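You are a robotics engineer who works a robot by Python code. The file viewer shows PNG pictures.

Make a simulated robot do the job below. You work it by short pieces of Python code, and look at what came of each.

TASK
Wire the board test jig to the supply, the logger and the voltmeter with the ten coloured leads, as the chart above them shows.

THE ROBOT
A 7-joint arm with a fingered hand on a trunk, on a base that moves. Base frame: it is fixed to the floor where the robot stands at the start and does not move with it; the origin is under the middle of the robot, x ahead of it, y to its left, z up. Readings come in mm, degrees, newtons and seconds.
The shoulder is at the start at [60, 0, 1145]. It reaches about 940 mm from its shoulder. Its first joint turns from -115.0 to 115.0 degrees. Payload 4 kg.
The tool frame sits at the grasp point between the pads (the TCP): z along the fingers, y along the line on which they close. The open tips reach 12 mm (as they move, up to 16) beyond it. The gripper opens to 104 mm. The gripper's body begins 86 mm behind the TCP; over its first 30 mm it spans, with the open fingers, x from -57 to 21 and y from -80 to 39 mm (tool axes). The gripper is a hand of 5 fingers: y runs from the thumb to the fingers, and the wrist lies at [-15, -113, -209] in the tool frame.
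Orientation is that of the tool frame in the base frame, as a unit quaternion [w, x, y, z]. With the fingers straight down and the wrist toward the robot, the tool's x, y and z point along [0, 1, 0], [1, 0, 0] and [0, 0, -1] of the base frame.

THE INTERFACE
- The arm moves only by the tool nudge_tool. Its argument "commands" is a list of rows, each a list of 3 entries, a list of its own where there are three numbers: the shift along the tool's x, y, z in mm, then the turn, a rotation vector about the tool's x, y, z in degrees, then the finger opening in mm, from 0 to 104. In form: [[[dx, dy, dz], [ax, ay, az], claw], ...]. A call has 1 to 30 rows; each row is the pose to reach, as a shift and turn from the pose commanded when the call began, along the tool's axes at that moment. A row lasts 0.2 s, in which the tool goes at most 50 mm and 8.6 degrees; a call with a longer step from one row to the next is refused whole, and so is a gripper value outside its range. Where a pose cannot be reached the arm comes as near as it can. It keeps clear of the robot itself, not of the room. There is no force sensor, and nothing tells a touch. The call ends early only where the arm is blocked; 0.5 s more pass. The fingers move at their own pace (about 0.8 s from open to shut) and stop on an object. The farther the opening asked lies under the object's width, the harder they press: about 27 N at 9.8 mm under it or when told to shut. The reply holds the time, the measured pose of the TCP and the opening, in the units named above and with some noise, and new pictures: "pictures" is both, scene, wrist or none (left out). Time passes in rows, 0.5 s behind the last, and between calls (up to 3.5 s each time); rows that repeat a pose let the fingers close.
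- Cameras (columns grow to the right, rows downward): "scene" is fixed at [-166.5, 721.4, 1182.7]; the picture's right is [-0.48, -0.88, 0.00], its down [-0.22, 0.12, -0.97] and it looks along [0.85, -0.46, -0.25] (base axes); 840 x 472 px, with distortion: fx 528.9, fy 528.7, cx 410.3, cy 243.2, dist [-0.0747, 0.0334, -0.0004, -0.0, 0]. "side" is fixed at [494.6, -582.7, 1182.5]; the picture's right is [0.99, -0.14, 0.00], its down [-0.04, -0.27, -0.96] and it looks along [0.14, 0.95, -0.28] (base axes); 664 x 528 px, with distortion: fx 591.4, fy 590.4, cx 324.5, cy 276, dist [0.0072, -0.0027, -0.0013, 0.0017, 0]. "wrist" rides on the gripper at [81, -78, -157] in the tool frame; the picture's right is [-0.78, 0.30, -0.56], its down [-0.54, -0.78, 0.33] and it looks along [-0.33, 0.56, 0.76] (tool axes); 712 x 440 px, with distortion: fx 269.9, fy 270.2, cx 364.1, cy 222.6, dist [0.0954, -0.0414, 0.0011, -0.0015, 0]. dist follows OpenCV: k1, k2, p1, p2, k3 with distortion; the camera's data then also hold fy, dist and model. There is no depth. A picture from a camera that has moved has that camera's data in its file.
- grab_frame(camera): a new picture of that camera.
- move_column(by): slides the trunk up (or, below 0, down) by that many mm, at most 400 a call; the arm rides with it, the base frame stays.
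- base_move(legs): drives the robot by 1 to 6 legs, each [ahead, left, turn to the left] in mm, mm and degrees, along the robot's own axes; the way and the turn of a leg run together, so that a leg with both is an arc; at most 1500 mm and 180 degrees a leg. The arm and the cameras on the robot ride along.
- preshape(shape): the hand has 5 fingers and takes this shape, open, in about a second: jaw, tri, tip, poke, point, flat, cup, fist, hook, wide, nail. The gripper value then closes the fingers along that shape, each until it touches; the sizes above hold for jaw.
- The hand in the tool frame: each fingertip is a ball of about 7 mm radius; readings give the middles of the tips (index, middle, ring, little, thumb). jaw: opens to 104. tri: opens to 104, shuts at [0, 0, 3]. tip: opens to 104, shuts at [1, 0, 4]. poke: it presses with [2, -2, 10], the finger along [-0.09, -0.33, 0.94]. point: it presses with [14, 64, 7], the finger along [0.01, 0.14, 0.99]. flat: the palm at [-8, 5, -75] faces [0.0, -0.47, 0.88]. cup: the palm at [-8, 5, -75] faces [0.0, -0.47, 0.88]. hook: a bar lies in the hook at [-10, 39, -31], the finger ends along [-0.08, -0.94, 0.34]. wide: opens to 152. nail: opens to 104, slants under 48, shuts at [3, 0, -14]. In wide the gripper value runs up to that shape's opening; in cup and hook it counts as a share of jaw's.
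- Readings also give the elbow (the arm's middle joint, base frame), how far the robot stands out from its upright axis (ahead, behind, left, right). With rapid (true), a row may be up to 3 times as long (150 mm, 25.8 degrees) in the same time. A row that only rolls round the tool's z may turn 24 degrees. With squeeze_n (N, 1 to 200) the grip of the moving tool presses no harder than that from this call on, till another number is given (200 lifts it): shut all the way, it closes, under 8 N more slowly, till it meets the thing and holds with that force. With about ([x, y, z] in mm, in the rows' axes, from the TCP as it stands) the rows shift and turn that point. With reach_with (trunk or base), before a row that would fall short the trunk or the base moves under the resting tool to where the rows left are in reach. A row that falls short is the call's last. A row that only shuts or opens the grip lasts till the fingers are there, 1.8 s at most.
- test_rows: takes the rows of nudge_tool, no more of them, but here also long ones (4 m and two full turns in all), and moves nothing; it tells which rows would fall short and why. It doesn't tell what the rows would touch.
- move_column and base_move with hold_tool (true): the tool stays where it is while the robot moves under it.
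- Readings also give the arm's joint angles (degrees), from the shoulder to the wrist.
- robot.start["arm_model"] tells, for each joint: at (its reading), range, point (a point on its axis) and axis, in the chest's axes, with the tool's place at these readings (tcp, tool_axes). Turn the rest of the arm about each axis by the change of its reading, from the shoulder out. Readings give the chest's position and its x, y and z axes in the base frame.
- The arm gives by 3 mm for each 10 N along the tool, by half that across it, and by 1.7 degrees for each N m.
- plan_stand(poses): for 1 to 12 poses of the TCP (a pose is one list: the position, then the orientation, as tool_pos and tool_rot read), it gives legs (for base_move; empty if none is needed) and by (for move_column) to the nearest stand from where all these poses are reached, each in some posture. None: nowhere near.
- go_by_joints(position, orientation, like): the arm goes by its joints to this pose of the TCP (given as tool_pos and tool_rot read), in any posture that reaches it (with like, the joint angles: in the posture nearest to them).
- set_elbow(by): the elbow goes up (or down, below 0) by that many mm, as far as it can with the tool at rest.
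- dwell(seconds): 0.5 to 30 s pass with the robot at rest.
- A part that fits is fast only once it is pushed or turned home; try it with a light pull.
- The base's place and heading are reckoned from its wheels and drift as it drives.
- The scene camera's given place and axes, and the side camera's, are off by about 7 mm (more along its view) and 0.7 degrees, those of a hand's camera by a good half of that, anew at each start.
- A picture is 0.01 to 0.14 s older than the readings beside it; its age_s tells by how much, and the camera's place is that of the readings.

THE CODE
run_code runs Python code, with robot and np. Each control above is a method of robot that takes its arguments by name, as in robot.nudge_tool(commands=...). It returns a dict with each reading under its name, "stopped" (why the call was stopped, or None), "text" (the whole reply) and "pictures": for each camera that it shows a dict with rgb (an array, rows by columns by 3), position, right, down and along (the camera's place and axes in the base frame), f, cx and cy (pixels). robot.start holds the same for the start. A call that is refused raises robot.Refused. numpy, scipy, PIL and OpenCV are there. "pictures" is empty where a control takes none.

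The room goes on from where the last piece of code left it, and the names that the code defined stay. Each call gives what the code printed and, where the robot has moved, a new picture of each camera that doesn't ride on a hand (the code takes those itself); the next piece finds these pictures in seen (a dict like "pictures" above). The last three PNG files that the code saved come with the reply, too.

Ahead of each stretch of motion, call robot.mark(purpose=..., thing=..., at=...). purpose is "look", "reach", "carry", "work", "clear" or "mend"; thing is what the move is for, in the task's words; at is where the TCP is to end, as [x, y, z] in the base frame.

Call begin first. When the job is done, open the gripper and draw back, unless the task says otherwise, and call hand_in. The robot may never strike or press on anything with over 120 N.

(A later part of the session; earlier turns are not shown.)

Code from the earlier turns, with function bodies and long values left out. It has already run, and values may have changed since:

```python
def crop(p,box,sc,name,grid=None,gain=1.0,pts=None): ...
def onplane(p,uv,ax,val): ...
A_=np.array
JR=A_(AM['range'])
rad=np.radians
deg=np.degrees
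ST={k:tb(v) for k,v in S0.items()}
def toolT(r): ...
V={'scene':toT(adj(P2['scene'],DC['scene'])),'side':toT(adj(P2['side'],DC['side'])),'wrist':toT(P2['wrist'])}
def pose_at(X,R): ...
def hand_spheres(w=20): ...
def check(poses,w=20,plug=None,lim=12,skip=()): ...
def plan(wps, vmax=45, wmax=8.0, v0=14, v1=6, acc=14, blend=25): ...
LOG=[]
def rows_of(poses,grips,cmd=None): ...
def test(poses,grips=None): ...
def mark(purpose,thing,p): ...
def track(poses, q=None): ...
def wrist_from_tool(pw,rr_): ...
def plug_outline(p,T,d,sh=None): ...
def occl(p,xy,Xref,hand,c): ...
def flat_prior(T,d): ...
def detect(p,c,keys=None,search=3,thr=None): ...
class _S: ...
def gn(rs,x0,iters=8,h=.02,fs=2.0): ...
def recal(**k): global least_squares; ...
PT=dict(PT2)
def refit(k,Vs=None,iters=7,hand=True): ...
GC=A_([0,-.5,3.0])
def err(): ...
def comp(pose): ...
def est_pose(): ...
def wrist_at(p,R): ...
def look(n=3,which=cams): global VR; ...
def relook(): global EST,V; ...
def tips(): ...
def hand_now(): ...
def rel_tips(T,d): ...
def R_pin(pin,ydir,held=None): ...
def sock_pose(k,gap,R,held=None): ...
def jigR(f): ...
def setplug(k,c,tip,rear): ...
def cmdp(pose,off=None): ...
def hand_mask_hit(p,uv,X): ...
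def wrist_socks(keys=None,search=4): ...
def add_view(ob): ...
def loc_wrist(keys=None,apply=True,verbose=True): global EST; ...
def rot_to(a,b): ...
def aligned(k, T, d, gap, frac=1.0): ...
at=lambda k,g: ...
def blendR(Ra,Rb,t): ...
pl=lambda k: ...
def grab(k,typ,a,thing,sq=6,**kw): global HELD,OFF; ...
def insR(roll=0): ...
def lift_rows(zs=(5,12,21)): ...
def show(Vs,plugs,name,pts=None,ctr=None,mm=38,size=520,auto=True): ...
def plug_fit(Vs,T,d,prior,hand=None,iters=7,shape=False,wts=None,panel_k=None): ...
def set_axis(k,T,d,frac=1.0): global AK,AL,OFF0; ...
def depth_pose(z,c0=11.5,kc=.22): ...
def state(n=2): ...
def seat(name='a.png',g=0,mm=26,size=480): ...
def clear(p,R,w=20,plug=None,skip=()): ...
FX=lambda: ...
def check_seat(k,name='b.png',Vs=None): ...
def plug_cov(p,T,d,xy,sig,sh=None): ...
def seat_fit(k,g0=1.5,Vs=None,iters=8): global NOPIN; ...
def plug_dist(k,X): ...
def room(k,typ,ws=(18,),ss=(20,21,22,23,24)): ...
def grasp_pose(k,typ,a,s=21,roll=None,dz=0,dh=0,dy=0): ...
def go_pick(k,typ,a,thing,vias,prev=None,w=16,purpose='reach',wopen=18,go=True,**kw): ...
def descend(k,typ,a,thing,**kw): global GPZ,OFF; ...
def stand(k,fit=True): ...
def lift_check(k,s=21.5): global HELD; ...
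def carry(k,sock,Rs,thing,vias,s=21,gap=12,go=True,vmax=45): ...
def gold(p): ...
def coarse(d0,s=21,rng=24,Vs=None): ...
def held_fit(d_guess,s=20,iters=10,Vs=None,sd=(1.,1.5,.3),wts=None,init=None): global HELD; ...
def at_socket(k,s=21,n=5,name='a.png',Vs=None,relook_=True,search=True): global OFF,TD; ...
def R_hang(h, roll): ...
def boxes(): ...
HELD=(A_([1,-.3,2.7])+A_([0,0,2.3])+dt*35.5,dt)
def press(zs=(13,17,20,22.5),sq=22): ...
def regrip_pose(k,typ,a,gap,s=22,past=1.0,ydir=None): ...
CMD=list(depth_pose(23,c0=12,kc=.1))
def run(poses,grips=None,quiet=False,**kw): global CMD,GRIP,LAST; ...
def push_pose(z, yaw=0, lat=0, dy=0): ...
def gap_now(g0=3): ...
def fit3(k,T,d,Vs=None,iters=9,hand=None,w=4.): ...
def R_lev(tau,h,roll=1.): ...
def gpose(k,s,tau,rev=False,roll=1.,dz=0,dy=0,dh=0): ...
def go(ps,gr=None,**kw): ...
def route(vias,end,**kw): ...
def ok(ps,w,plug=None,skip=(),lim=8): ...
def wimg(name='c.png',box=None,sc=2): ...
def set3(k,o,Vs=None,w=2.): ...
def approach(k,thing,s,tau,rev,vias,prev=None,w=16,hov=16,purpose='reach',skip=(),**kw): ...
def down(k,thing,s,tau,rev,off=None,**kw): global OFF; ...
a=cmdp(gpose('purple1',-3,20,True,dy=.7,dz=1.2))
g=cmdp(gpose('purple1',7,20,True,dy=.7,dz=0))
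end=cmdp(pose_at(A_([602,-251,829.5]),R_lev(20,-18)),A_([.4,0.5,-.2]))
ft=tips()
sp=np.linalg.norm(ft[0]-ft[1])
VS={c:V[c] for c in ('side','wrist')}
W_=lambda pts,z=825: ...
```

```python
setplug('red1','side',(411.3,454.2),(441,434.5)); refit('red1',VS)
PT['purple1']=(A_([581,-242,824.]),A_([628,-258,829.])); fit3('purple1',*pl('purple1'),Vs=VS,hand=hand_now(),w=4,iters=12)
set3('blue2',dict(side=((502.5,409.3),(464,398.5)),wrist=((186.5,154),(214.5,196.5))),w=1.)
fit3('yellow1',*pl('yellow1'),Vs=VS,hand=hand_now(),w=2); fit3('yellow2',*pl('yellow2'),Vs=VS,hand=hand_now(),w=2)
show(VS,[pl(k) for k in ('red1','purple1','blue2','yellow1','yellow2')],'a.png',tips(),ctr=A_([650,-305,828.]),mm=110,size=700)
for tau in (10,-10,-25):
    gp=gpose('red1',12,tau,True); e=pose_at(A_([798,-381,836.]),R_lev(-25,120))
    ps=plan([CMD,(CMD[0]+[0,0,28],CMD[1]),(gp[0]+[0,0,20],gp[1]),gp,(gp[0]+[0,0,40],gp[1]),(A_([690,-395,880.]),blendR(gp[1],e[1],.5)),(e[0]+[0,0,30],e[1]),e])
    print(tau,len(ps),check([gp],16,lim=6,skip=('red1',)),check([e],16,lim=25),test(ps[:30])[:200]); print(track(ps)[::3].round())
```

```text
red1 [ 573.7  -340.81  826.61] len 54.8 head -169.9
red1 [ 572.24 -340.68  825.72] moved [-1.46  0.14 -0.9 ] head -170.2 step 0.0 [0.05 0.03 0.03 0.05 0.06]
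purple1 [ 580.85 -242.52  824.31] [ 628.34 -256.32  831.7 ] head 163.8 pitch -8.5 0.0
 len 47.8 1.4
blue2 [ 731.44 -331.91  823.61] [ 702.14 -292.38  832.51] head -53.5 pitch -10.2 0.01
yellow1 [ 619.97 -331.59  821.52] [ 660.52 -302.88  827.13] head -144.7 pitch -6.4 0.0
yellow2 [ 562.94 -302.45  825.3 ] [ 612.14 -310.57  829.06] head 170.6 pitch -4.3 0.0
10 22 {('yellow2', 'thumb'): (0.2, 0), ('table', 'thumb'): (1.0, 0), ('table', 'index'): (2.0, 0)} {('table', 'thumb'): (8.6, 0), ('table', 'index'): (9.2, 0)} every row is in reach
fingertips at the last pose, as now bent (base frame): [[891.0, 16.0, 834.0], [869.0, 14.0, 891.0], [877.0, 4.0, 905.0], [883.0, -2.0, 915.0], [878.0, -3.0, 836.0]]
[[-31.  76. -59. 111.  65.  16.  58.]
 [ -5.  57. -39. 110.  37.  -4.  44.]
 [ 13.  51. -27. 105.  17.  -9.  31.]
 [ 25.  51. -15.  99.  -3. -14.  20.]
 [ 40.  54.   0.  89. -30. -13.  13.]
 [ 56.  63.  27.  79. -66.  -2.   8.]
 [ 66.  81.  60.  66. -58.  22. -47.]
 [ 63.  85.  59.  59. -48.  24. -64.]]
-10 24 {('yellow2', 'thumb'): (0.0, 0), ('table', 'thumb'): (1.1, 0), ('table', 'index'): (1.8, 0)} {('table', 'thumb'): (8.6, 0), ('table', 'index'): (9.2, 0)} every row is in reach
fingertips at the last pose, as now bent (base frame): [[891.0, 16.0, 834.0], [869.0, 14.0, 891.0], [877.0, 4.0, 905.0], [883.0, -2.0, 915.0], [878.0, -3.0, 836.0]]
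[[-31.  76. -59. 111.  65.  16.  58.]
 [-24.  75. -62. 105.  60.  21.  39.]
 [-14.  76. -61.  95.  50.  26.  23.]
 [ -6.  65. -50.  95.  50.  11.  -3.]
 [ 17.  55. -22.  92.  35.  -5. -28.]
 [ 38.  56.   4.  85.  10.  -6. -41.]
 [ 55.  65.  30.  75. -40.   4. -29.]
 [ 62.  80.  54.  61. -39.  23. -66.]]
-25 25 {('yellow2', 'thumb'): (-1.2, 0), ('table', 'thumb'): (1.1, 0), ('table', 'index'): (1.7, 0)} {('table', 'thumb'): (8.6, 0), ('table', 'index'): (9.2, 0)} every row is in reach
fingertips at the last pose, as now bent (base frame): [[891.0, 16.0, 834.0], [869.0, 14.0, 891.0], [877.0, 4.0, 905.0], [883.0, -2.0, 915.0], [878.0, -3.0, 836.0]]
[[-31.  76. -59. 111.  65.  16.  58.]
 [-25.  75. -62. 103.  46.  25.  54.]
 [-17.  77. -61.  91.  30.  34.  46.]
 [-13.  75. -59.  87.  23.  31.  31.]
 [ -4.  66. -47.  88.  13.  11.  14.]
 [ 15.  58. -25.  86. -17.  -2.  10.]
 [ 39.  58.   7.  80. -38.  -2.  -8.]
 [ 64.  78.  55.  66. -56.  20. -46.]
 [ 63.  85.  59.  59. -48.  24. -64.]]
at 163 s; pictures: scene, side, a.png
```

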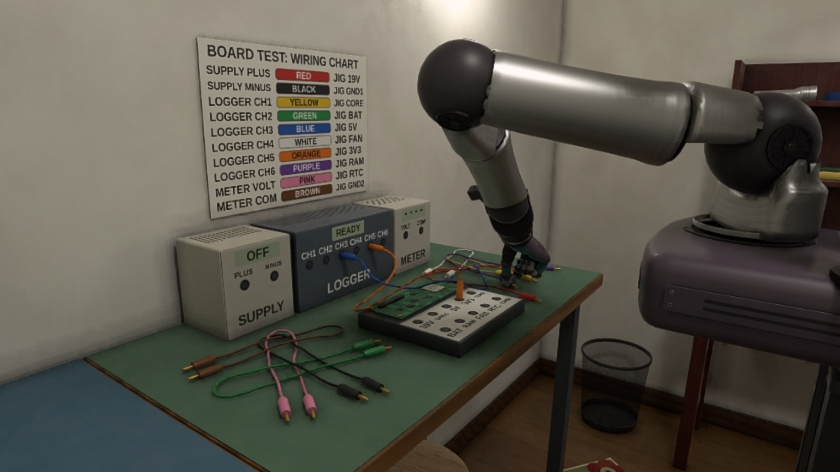

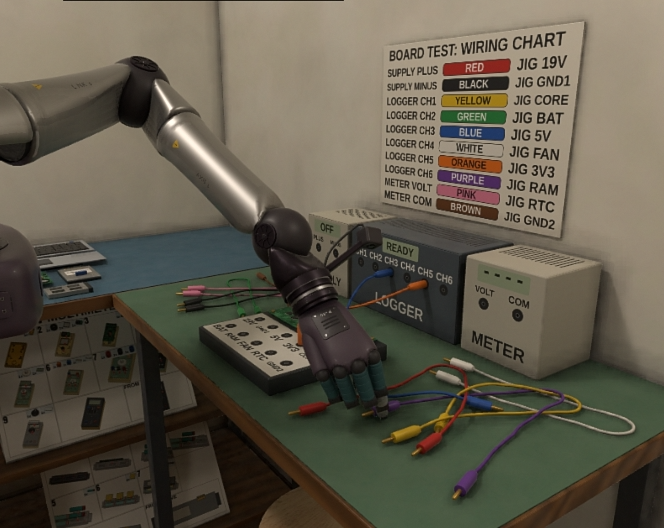

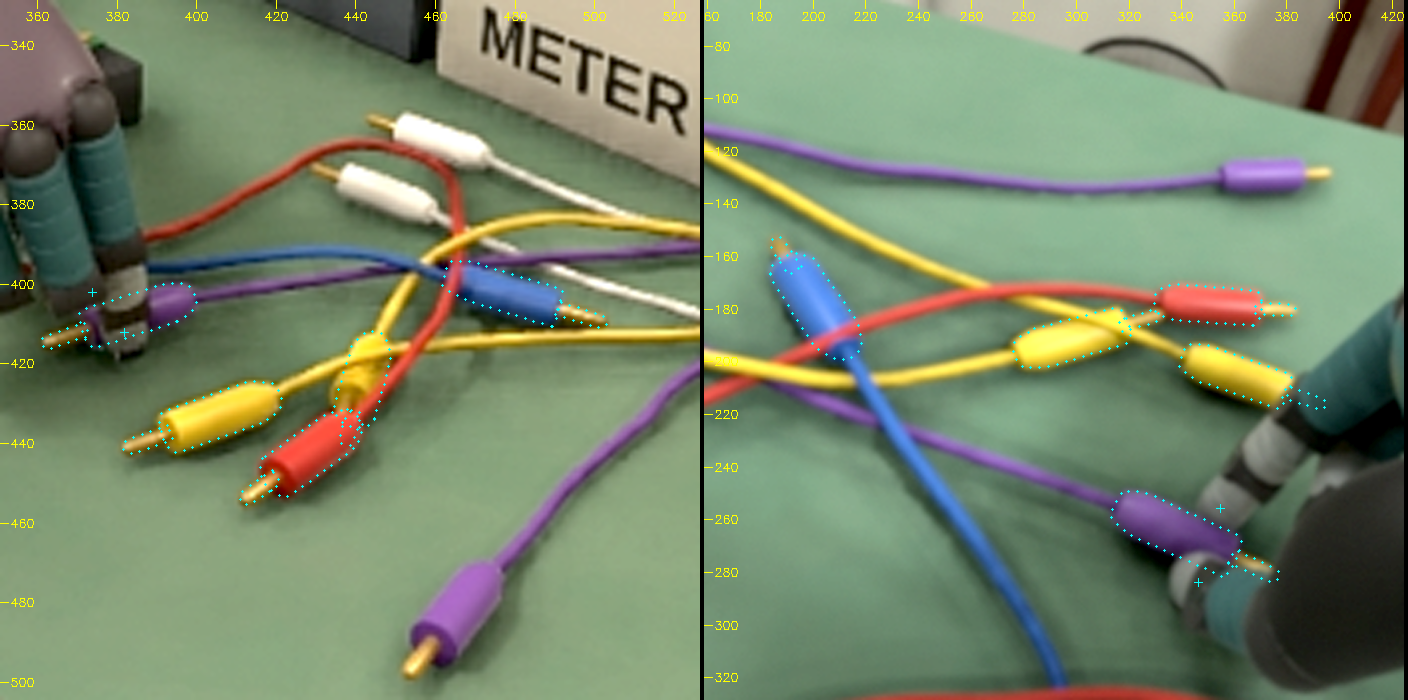

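```python
approach('red1','red lead',8,-10,True,lambda a,h:[(a+[0,0,27],.03),(h+[0,8,14],.9)],prev='purple lead',skip=('purple1',),hov=15,dy=.5)
```

```text
9 {} reach ok
at [ 596.54 -337.27  846.6 ] err [ 1.18 -0.18 -0.38] grip 16.5 q [-15.  77. -62.  96.  54.  26.  20.]
loc: none
est-cmd [ 1.36  0.27 -1.1 ]
red1 [ 572.14 -340.81  825.63] [ 621.35 -332.4   828.4 ] head -170.3 pitch -3.2 0.0
moved [-0.1  -0.14 -0.08]
at 168 s; pictures: scene, side, a.png
```

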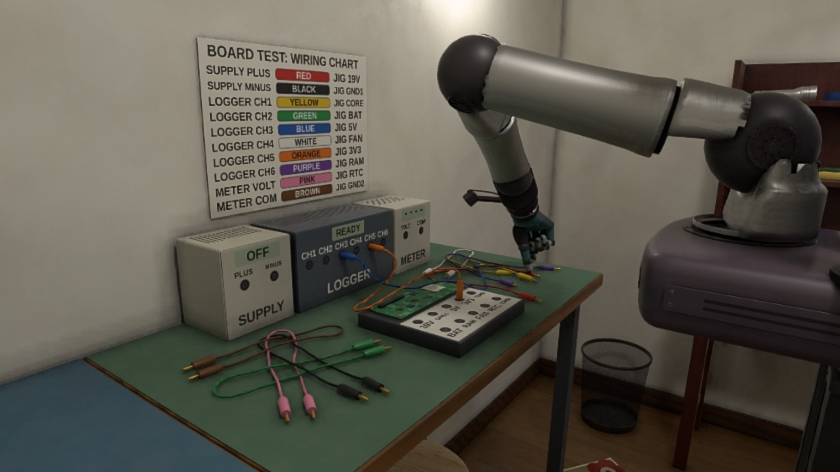

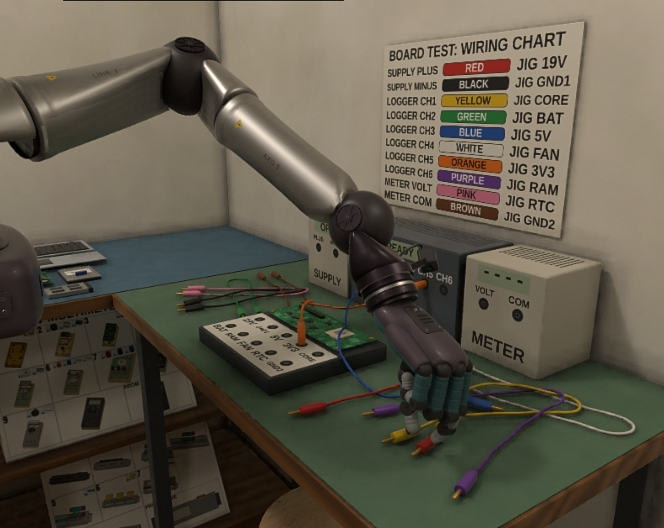

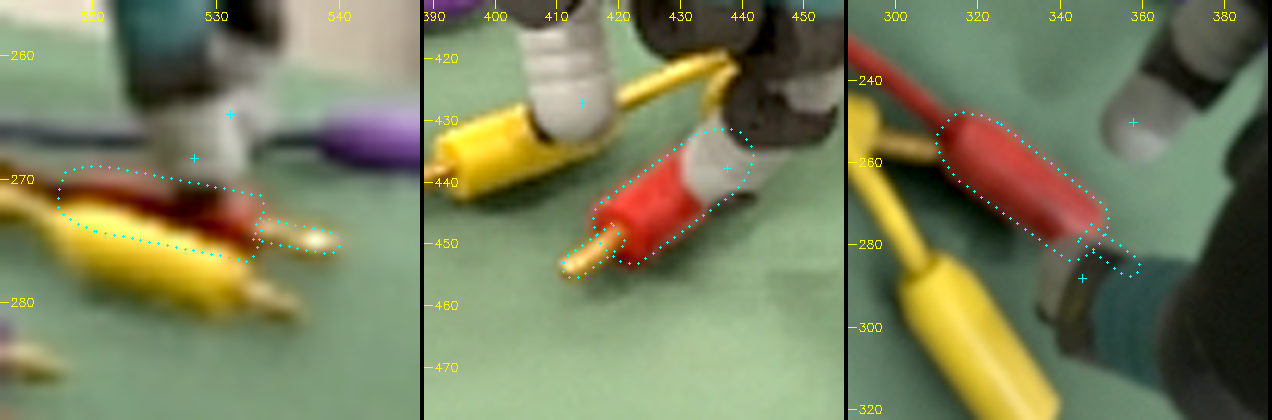

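```python
down('red1','red lead',8,-10,True,off=[1.0,0,-.5],dy=.3,dz=-.2); show(V,[pl('red1')],'a.png',tips(),mm=35,size=420)
```

```text
loc: none
  give [-1.13  0.09  1.87] tips z [829.53 829.72] lateral [-15.63  14.78] s [6.93 6.08] span 30.4 [  0.   15.1   3.9  -0.9 -15.3   3.4]
at 169 s; pictures: scene, side, a.png
```

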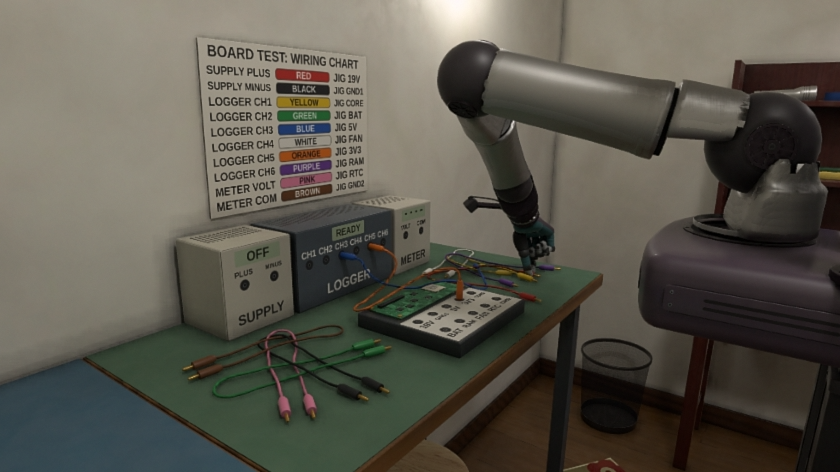

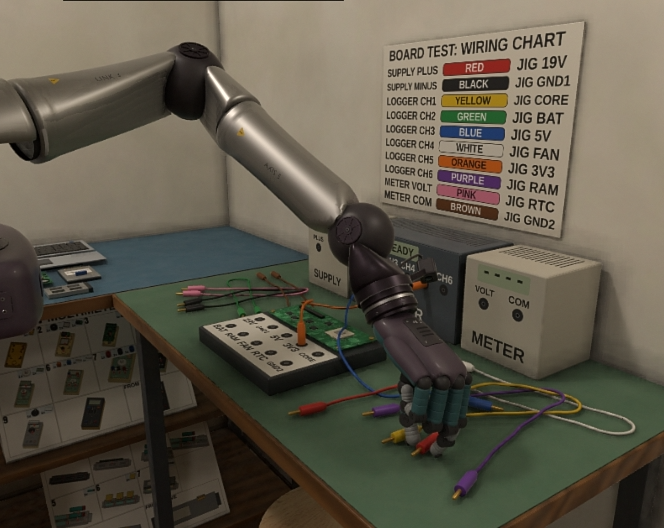

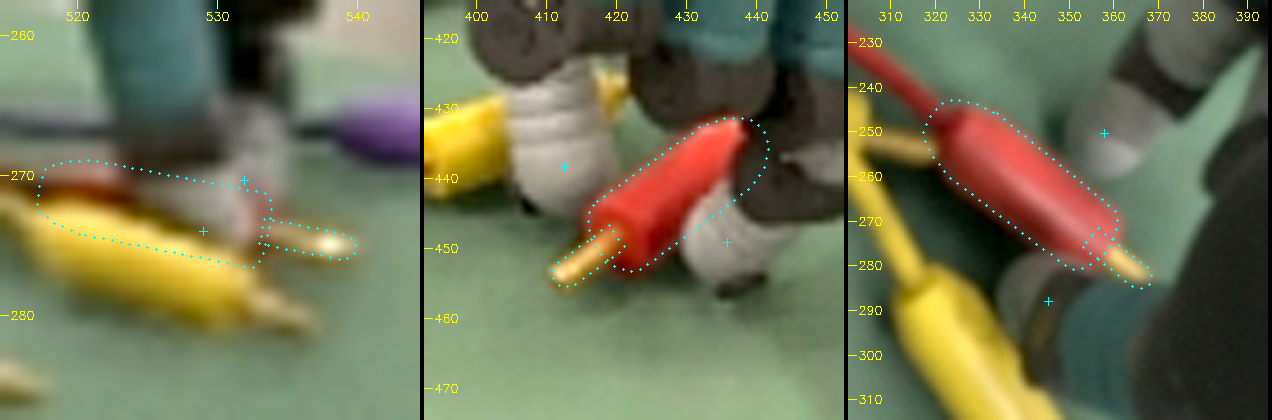

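```python
run([(CMD[0]+[0,0,.6],CMD[1])],0,squeeze_n=6)
end=cmdp(pose_at(A_([801,-385,836.]),R_lev(-25,122)),A_([.5,0,-1.]))
mark('carry','red lead',end[0])
r=run(lift_rows((4,11,20)),0); look(2); ft=tips(); sp=np.linalg.norm(ft[0]-ft[1]); print('span',sp)
if sp>19:
    ps=route([(CMD[0]+[10,-18,24],.1),([668,-392,892],.45),([745,-402,892],.75),(end[0]+[6,2,28],1.)],end,vmax=30,v0=10,v1=4,acc=7,blend=14)
    if ok(ps,8,skip=('red1',)): go(ps,0,squeeze_n=8); look(4); print(np.linalg.norm(np.diff(tips(),axis=0)))
wimg()
```

```text
at [ 593.9  -337.43  833.3 ] err [-0.51  0.16  0.92] grip 4.8 q [-14.  78. -60.  96.  54.  24.  20.]
at [ 594.05 -338.28  852.2 ] err [-0.37 -0.68 -0.18] grip 3.8 q [-15.  76. -62.  96.  53.  26.  20.]
span 23.803151051909055
19 {} reach ok
at [ 800.62 -385.98  839.6 ] err [ 0.41 -2.3  -0.13] grip 5.0 q [ 59.  81.  48.  57. -21.  22. -84.]
21.525333911463438
at 176 s; pictures: scene, side, c.png
```

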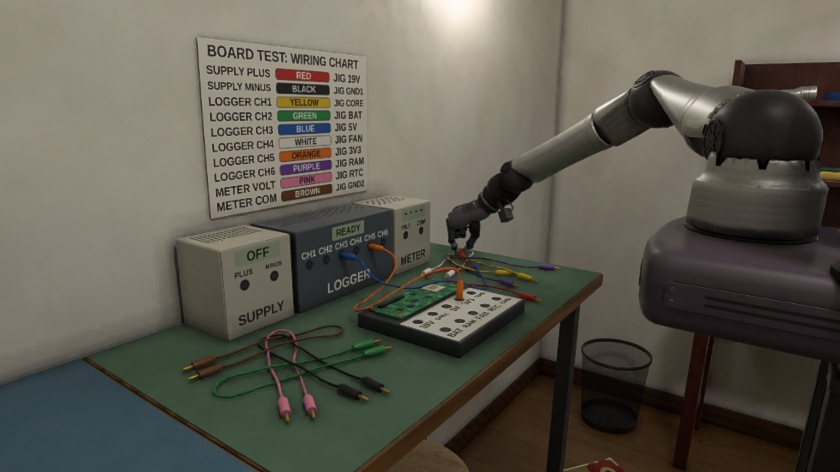

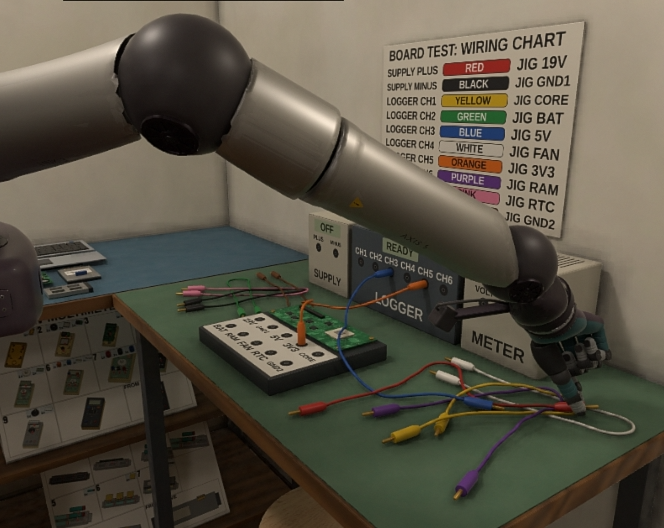

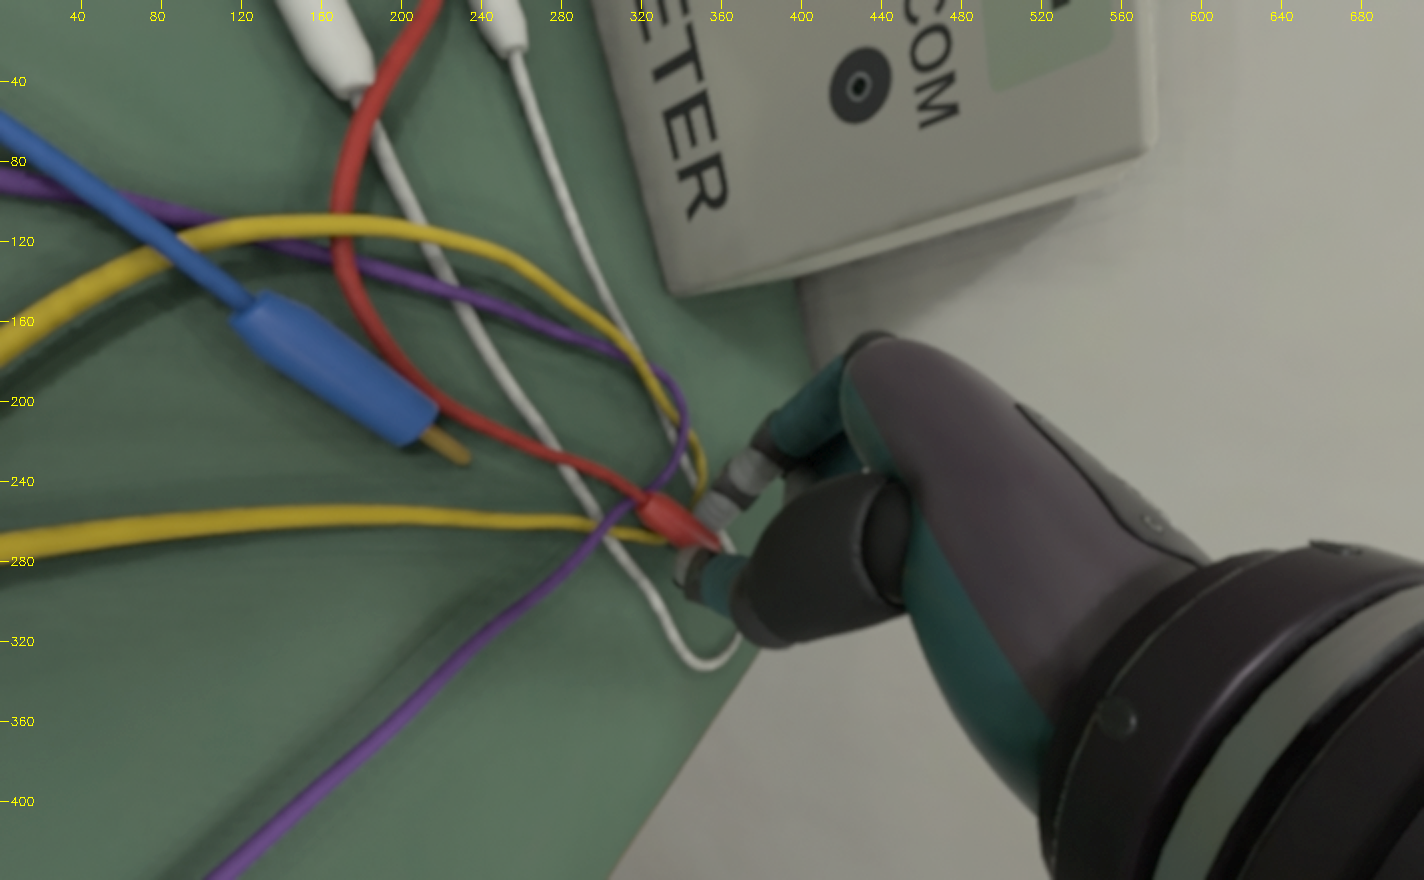

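```python
look(4); refit('red2',FX(),hand=False)
PT['red1']=(A_([813,-404,834.]),A_([786,-362,834.]))
def held_nom(tau,s=21,rev=False):
    pt=A_([np.cos(rad(tau)),0,np.sin(rad(tau))])*(-1 if rev else 1); return (GC+pt*(15+s),pt)
def sim(k,tau,rev,sock,Rf,v1,v2,s=21):
    global HELD
    H0=HELD; HELD=held_nom(tau,s,rev); gp=gpose(k,s,tau,rev); hov=sock_pose(sock,12,Rf()); HELD=H0
    f=lambda a,b,vs:[(A_(p,float),blendR(a[1],b[1],t)) for p,t in vs(a[0],b[0])]
    p1=plan([CMD]+f(CMD,gp,v1)+[gp]); p2=plan([gp]+f(gp,hov,v2)+[hov]); ps=p1+p2
    print(len(p1),len(p2),check([gp],16,lim=8,skip=(k,)),check([hov],10,lim=20)); Q=track(ps); print(Q[list(range(0,len(p1)-1,4))+[len(p1)-1]+list(range(len(p1)+2,len(ps)-1,4))+[len(ps)-1]].round())
    print(test(ps[::2][:29]+[ps[-1]])[:250])
v1=lambda a,h:[(a+[0,0,45],.03),(h+[30,-20,70],.85)]; v2=lambda a,h:[(a+[0,5,65],.15),(h+[0,-60,85],.8),(h+[0,0,45],1.)]
sim('red2',36,False,'19V',lambda:jigR(0),v1,v2)
sim('red2',-42,True,'19V',lambda:jigR(0),v1,v2); print(JR)
```

```text
red2 [ 509.13 -191.54  826.49] moved [ 0.5  -1.42 -0.77] head 169.9 step 0.0 [0.13 0.12 0.08 0.25 0.09]
14 15 {('table', 'thumb'): (0.8, 0), ('table', 'index'): (2.2, 0)} {}
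[[  59.   80.   48.   58.  -22.   24.  -81.]
 [  62.   73.   51.   62.  -20.   51.  -82.]
 [  63.   73.   51.   66.  -18.   77.  -83.]
 [  58.   83.   46.   64.  -20.   89.  -87.]
 [  58.   83.   46.   64.  -20.   90.  -87.]
 [  66.   70.   52.   80.  -18.   79.  -92.]
 [  73.   57.   62.  109.  -11.   43. -105.]
 [  72.   60.   70.  129.  -53.    2.  -79.]
 [  48.   61.   41.  131.  -45.  -34.  -98.]]
every row is in reach
fingertips at the last pose, as now bent (base frame): [[517.0, 339.0, 893.0], [482.0, 308.0, 937.0], [486.0, 309.0, 954.0], [489.0, 310.0, 967.0], [526.0, 320.0, 894.0]]
20 15 {('table', 'thumb'): (1.1, 0), ('table', 'index'): (1.6, 0)} {}
[[  58.   78.   45.   59.  -20.   21.  -81.]
 [  32.   56.    4.   82.   37.   -1.  -84.]
 [  10.   52.  -11.   92.  103.  -23. -111.]
 [   3.   53.  -11.   91.  126.  -51. -105.]
 [   3.   61.  -10.   84.  143.  -71.  -92.]
 [   4.   67.   -9.   80.  149.  -75.  -86.]
 [   1.   50.  -12.   96.  147.  -63.  -79.]
 [ -21.   32.  -17.  115.  140.  -44.  -46.]
 [ -48.   33.  -22.  124.  110.  -40.   15.]
 [ -57.   53.  -21.  122.   96.  -41.   51.]]
every row is in reach
fingertips at the last pose, as now bent (base frame): [[526.0, 322.0, 894.0], [474.0, 310.0, 929.0], [459.0, 304.0, 921.0], [448.0, 300.0, 915.0], [516.0, 341.0, 894.0]]
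[[-112.  112.]
 [ -18.  155.]
 [-147.  147.]
 [   2.  152.]
 [-164.  164.]
 [-115.  115.]
 [-172.  172.]]
at 176 s; pictures: scene, side
```

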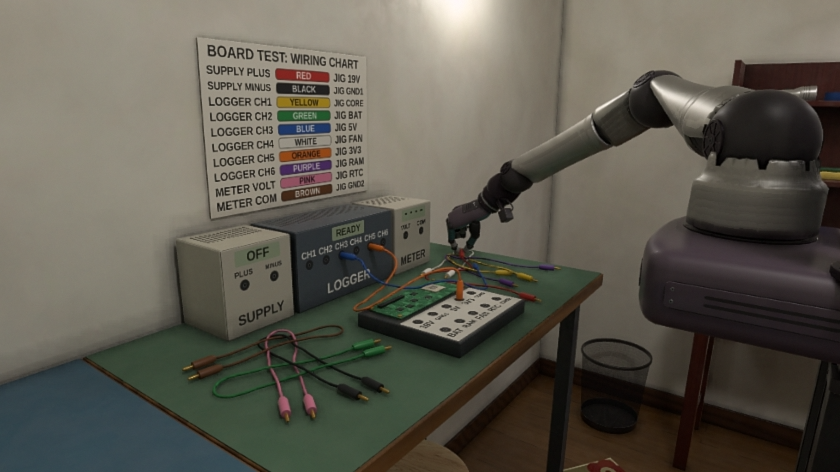

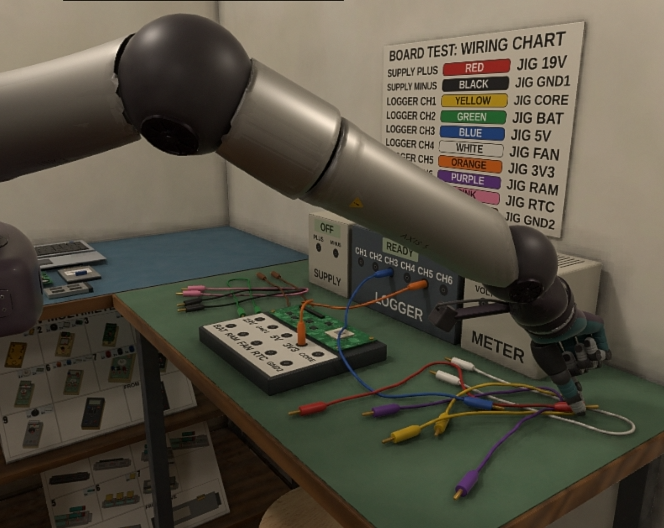

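```python
approach('red2','red lead',21,36,False,lambda a,h:[(a+[0,0,36],.03),(h+[35,-25,50],.85)],prev='red lead',skip=('red1',),hov=18); wimg()
```

```text
14 {} reach ok
at [ 546.88 -196.27  850.3 ] err [0.7  0.95 0.85] grip 14.5 q [ 57.  80.  45.  65. -18.  90. -88.]
est-cmd [-0.72  0.51  0.47]
red2 [ 508.92 -191.34  826.35] [ 558.11 -200.31  826.57] head 169.7 pitch -0.3 0.0
moved [-0.21  0.2  -0.14]
at 182 s; pictures: scene, side, a.png, c.png
```

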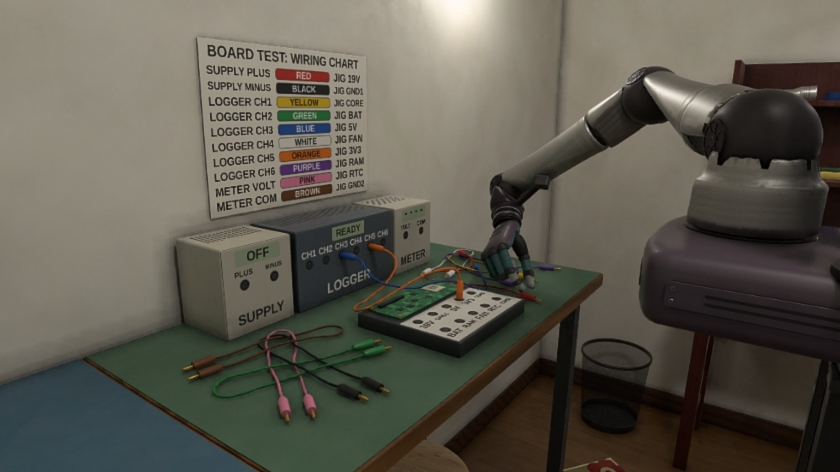

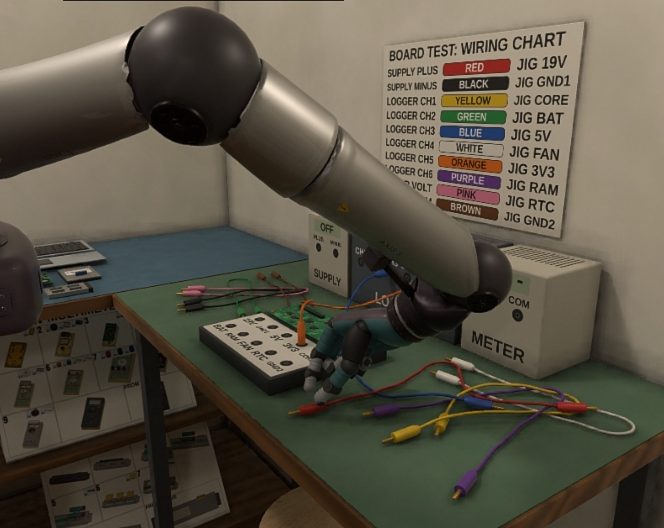

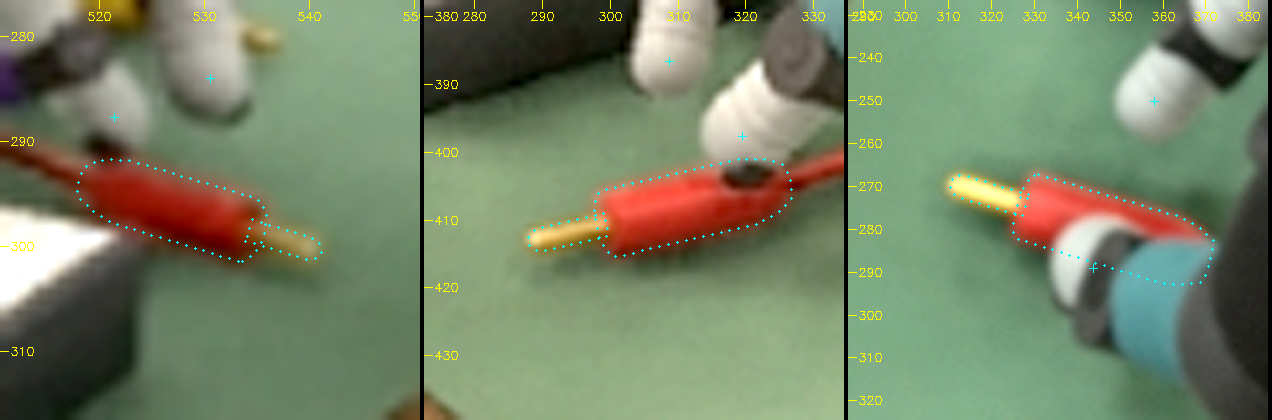

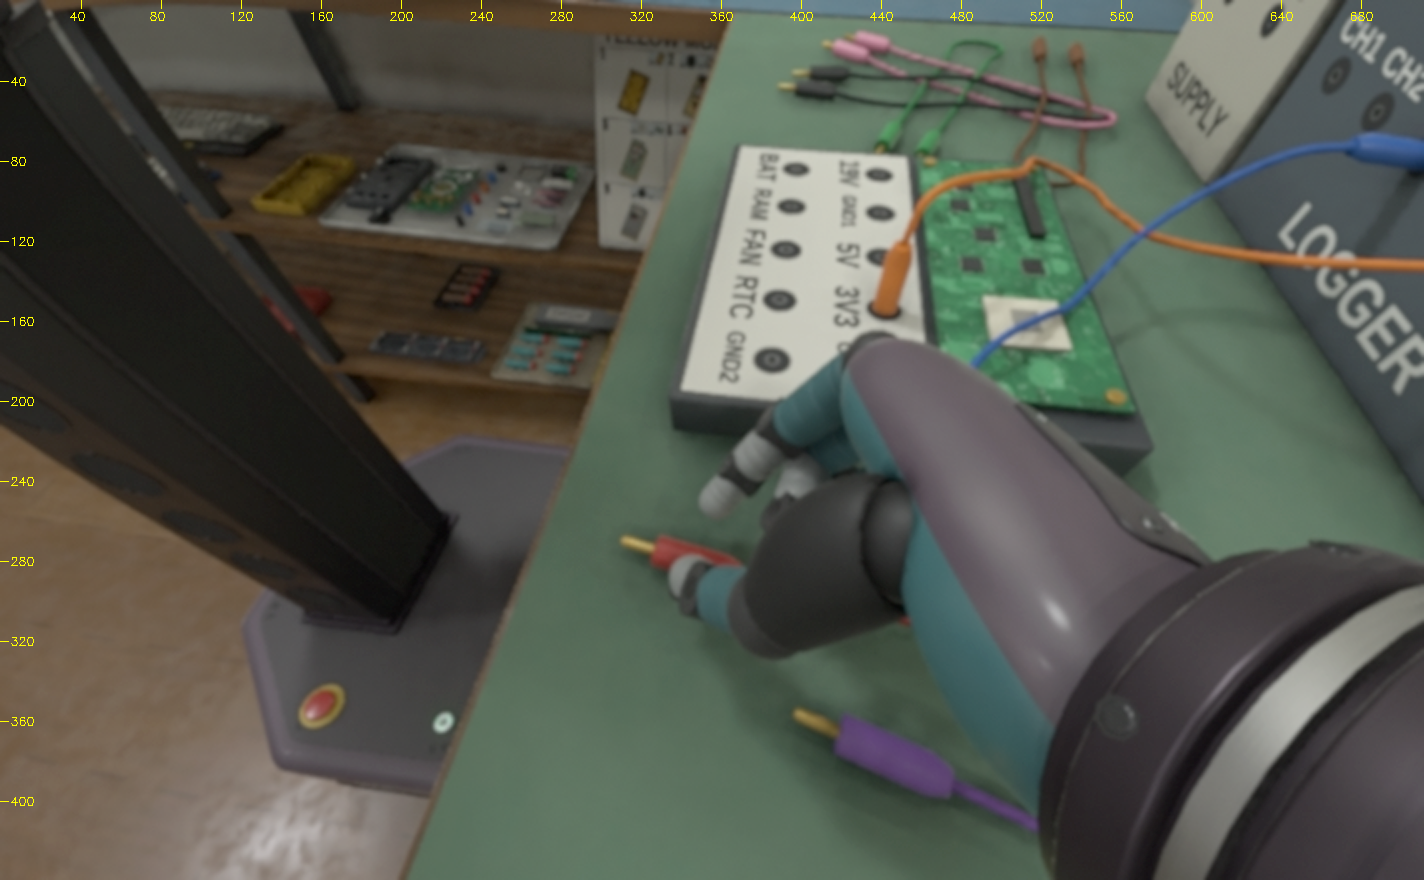

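```python
down('red2','red lead',21,36,False,dz=.2); show(V,[pl('red2')],'a.png',tips(),mm=35,size=420)
```

```text
give [ 0.4  -0.45  1.78] tips z [830.09 830.  ] lateral [ 15.35 -16.45] s [20.98 21.34] span 31.8 [  0.   15.2   3.9   0.  -16.6   3.2]
at 183 s; pictures: scene, side, a.png
```

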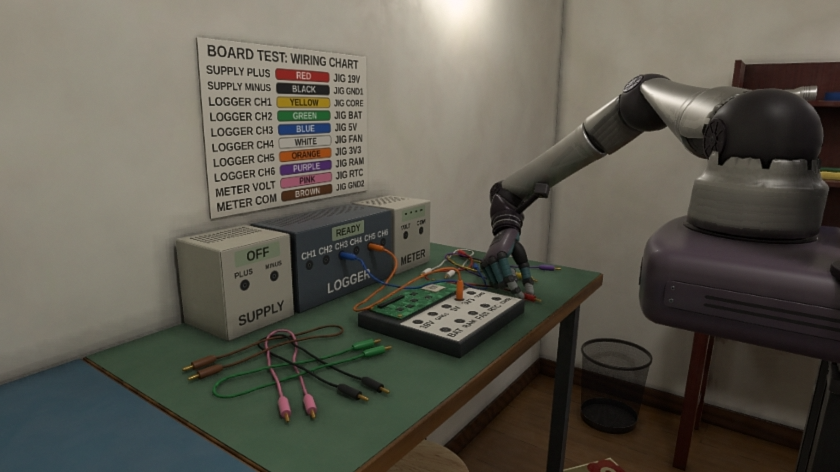

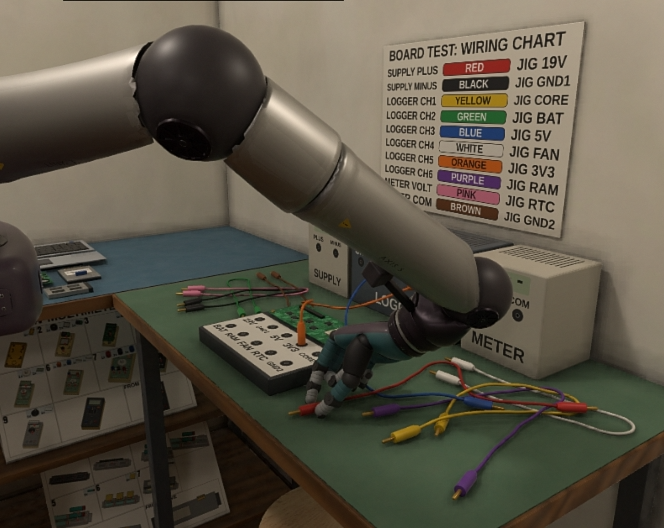

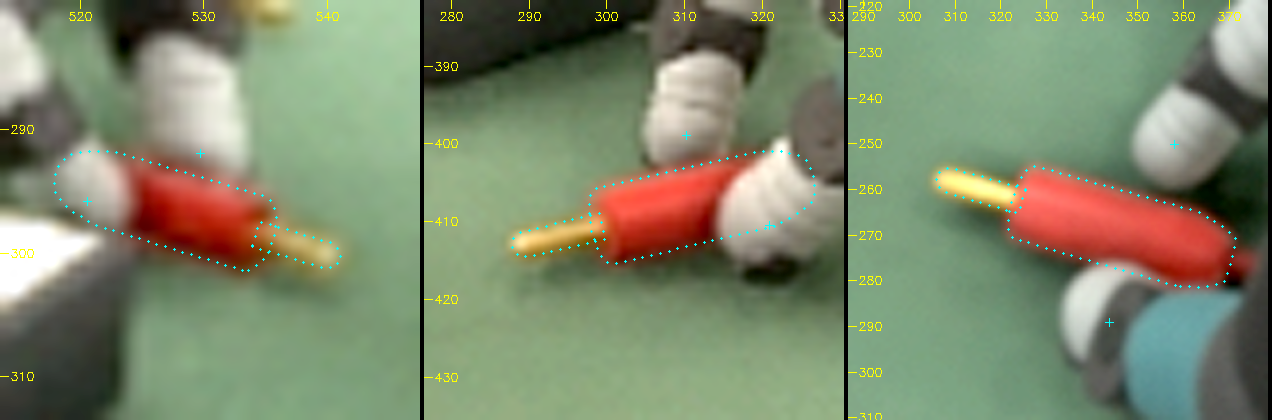

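```python
run([(CMD[0]+[0,0,.4],CMD[1])],0,squeeze_n=6); mark('carry','red lead',ST['19V']+[0,0,21])
if lift_check('red2',21): show(V,[(EST[0]+EST[1]@HELD[0],EST[1]@HELD[1])],'a.png',tips(),mm=35,size=420)
```

```text
at [ 548.24 -198.05  832.8 ] err [1.37 0.13 1.72] grip 2.6 q [ 57.  82.  44.  63. -18.  90. -88.]
lifted: span 20.0 grip 3.9
dir [-1.    0.1   0.01] pitch 35.1 yaw -4.8 step 0.01 [0.05 0.08 0.1  0.12 0.12] s [21.41 20.5 ] past axis [-4.59 -6.33] y [11.19 -8.83]
at 186 s; pictures: scene, side, a.png
```

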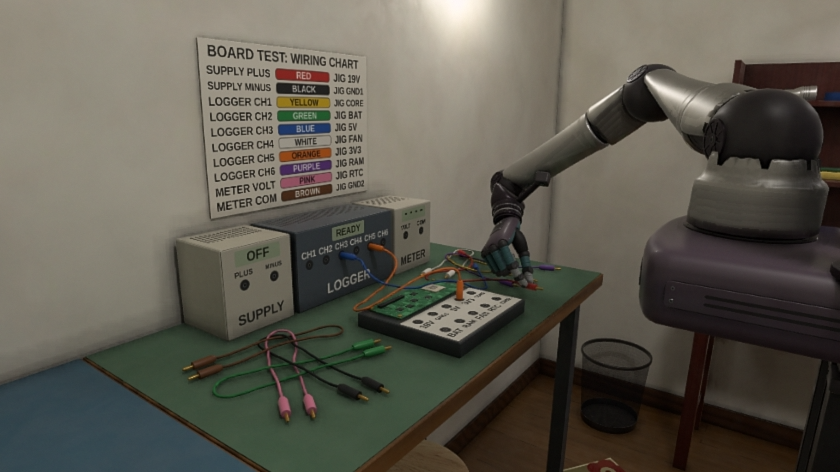

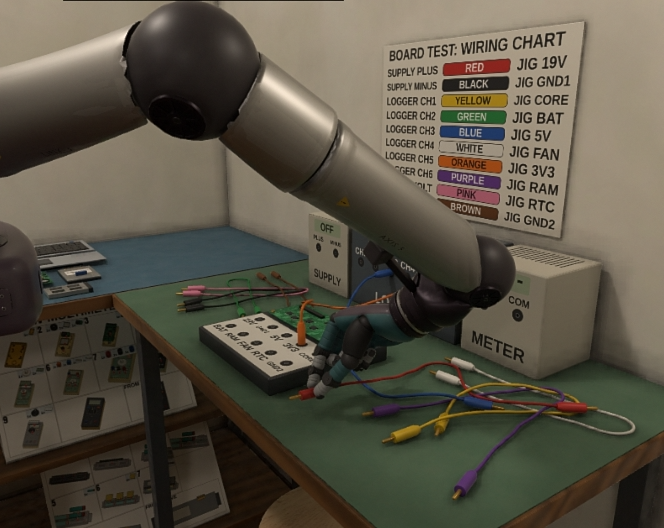

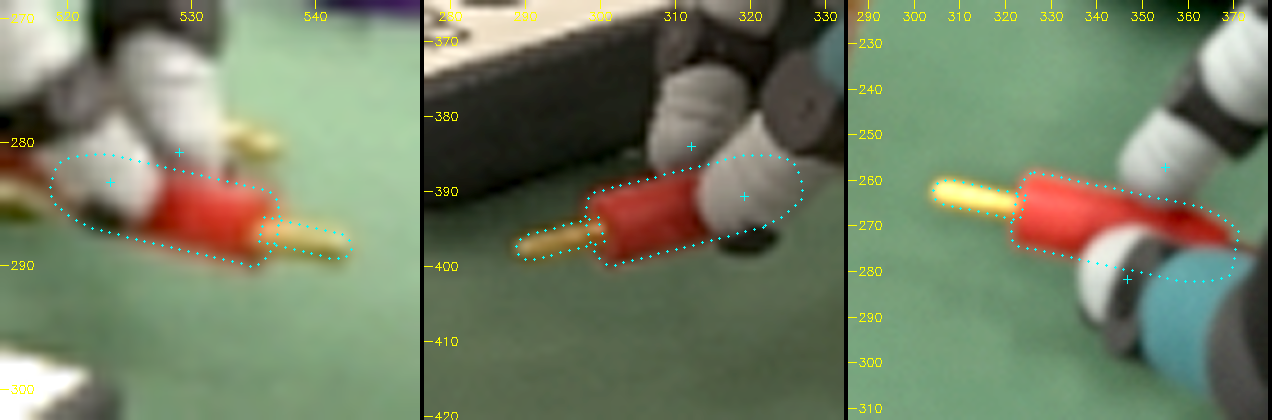

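```python
for i,(p,R,r) in enumerate(LOG):
    pt,Rt=toolT(r); ft=A_(r['fingertips'])[[0,4]]; z=(pt+ft@Rt.T)[:,2]; zc=(p+ft@R.T)[:,2]
    if z.min()<834 or (i and LOG[i-1][0][2]<836): print(i,'t',r.get('time'),p.round(),'tips z',z.round(1),'cmd',zc.round(1),'span %.1f'%np.linalg.norm(ft[0]-ft[1]),ft.ravel(),'tau %.0f'%deg(np.arcsin(R[2,0])))
```

```text
1 t None [ 781. -118.  832.] tips z [828.7 830.1] cmd [829.1 830.3] span 34.1 [  0.1  16.3   3.8  -0.2 -17.8   2.4] tau -42
2 t None [ 781. -118.  831.] tips z [828.9 833.4] cmd [827.1 831.7] span 18.2 [ 0.9  8.   4.1 -3.1 -9.6  1.5] tau -42
3 t None [ 781. -118.  828.] tips z [827.9 829.2] cmd [825.8 827.2] span 36.4 [  0.6  17.4   3.8  -2.5 -18.8   2.6] tau -42
4 t None [ 778. -118.  829.] tips z [828.4 830.2] cmd [825.1 827. ] span 22.4 [  0.8  11.6   4.6  -1.3 -10.6   2.7] tau -42
5 t None [ 780. -118.  889.] tips z [883.3 885.1] cmd [885.2 887. ] span 23.0 [  0.9   9.7   4.3  -1.9 -13.1   3.1] tau -42
16 t None [770. -46. 830.] tips z [828.3 830.4] cmd [825.6 827.7] span 23.5 [  1.3  10.3   4.9   0.3 -13.    2.1] tau -42
17 t None [787. -79. 910.] tips z [907.4 907.7] cmd [907.4 907.7] span 23.0 [  0.3   9.    3.8   0.2 -14.    3.5] tau -43
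25 t None [ 642. -217.  829.] tips z [829.8 829.8] cmd [827.2 827.1] span 22.6 [  0.6   7.1   3.1   3.2 -15.3   4.2] tau 33
26 t None [609. -12. 899.] tips z [893.7 897. ] cmd [893.8 897.1] span 11.1 [ 3.3  3.4  4.2  0.  -7.1  3.1] tau -56
28 t None [ 673. -227.  830.] tips z [827.6 829.3] cmd [826.5 828.4] span 30.4 [  1.8  14.7   4.8  -0.2 -15.6   2.7] tau 33
29 t None [ 673. -227.  832.] tips z [830.  829.6] cmd [829.9 829.5] span 23.6 [  0.3  10.8   2.6   1.  -12.8   3.2] tau 33
30 t None [ 673. -227.  857.] tips z [854.5 855.3] cmd [854.2 855.1] span 23.3 [  1.1  11.3   3.9   1.5 -12.    2.8] tau 33
58 t None [ 583. -305.  833.] tips z [829.2 829.7] cmd [829.3 829.7] span 22.1 [  1.2  11.2   4.6   0.2 -10.8   3.2] tau 25
59 t None [ 583. -305.  833.] tips z [829.3 829.9] cmd [829.  829.6] span 32.8 [  1.3  16.6   5.    0.3 -16.1   3.3] tau 25
60 t None [ 589. -370.  848.] tips z [843.6 843.5] cmd [844.8 844.6] span 31.7 [  1.4  14.6   4.2   0.4 -17.1   3.3] tau 25
61 t None [ 587. -372.  832.] tips z [829.8 830.5] cmd [829.  829.6] span 30.8 [  1.4  14.6   4.2   0.1 -16.1   2.3] tau 25
62 t None [ 587. -372.  832.] tips z [829.  830.4] cmd [828.3 829.6] span 22.2 [  0.6   8.3   4.5  -0.1 -13.8   2.3] tau 25
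63 t None [ 587. -372.  862.] tips z [858.6 859.3] cmd [859.  859.6] span 23.2 [  2.1   9.2   4.4  -0.1 -13.8   2.3] tau 25
64 t None [ 526. -196.  833.] tips z [831.6 832. ] cmd [829.7 830.2] span 19.5 [  1.4   7.3   4.    1.1 -12.2   3. ] tau 25
65 t None [ 526. -196.  833.] tips z [830.1 830.7] cmd [829.1 829.5] span 31.8 [  0.1  14.8   4.2  -0.4 -17.    2.9] tau 25
66 t None [ 625. -364.  847.] tips z [842.4 843.4] cmd [843.2 844.1] span 30.3 [  0.1  14.8   4.2   0.2 -15.5   2.7] tau 20
67 t None [ 632. -355.  832.] tips z [828.2 829.2] cmd [828.7 829.6] span 30.3 [  0.1  14.8   4.2   0.2 -15.5   2.7] tau 20
68 t None [ 632. -355.  832.] tips z [828.6 830.1] cmd [828.1 829.6] span 23.0 [  0.4  10.3   4.8  -0.1 -12.6   2.6] tau 20
69 t None [ 632. -355.  852.] tips z [846.9 848.4] cmd [848.1 849.6] span 23.0 [  0.4  10.3   4.8  -0.1 -12.6   2.6] tau 20
70 t None [ 600. -252.  833.] tips z [829.6 831.1] cmd [828.3 829.8] span 23.0 [  0.4  10.3   4.8  -0.1 -12.6   2.6] tau 20
71 t None [ 600. -252.  833.] tips z [829.8 829.4] cmd [829.1 828.8] span 30.4 [  0.   15.1   3.9  -0.9 -15.3   3.4] tau 20
72 t None [ 595. -337.  847.] tips z [843.  843.2] cmd [843.4 843.5] span 30.4 [  0.   15.1   3.9  -0.9 -15.3   3.4] tau -10
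73 t None [ 594. -338.  832.] tips z [829.9 830.1] cmd [828.2 828.3] span 30.4 [  0.   15.1   3.9  -0.9 -15.3   3.4] tau -10
74 t None [ 594. -338.  832.] tips z [829.2 830.6] cmd [828.3 829.6] span 22.2 [  1.    9.3   4.1  -2.1 -12.7   3. ] tau -10
75 t None [ 594. -338.  852.] tips z [847.7 849.6] cmd [847.9 849.7] span 23.8 [  1.4  10.9   4.5   0.7 -12.8   2.4] tau -10
79 t None [ 547. -198.  831.] tips z [830.3 830.3] cmd [827.8 827.8] span 31.8 [  0.   15.2   3.9   0.  -16.6   3.2] tau 36
80 t None [ 547. -198.  831.] tips z [829.1 829.9] cmd [827.3 828.2] span 21.6 [  0.5   9.    5.2   1.  -12.6   4. ] tau 36
81 t None [ 547. -198.  856.] tips z [853.4 853.6] cmd [853.2 853.4] span 20.0 [  0.3   9.    4.    0.  -11.    3.1] tau 36
at 186 s; pictures: none, as the robot has not moved
```

```python
P0_=LOG[80][0].copy(); mark('mend','red lead',P0_)
run([(P0_+[0,0,z],CMD[1]) for z in (17,9,4)],0,quiet=True)
r=run([(P0_+[0,0,z],CMD[1]) for z in (1.5,-.5)],0,squeeze_n=1.5)
def tipinfo(k=None):
    look(2); loc_wrist(verbose=False); ft=tips(); print('tips z',ft[:,2],'span %.1f'%np.linalg.norm(ft[0]-ft[1]),'err',EST[0]-CMD[0]); return ft
tipinfo(); T,d=held_fit(EST[1]@HELD[1],s=21); print(T); show(V,[(T,d)],'a.png',tips(),mm=35,size=420)
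```

```text
at [ 547.6  -196.18  834.7 ] err [0.72 2.   4.12] grip 2.9 q [ 57.  82.  44.  63. -18.  90. -89.]
tips z [830.26 831.89] span 21.0 err [-0.63  0.63  3.36]
dir [-0.99  0.14 -0.02] pitch 37.1 yaw -2.4 step 0.00 [0.05 0.09 0.12 0.13 0.13] s [20.18 20.01] past axis [-2.32 -5.07] y [ 10.56 -10.46]
[ 507.94 -193.15  826.67]
at 188 s; pictures: scene, side, a.png
```

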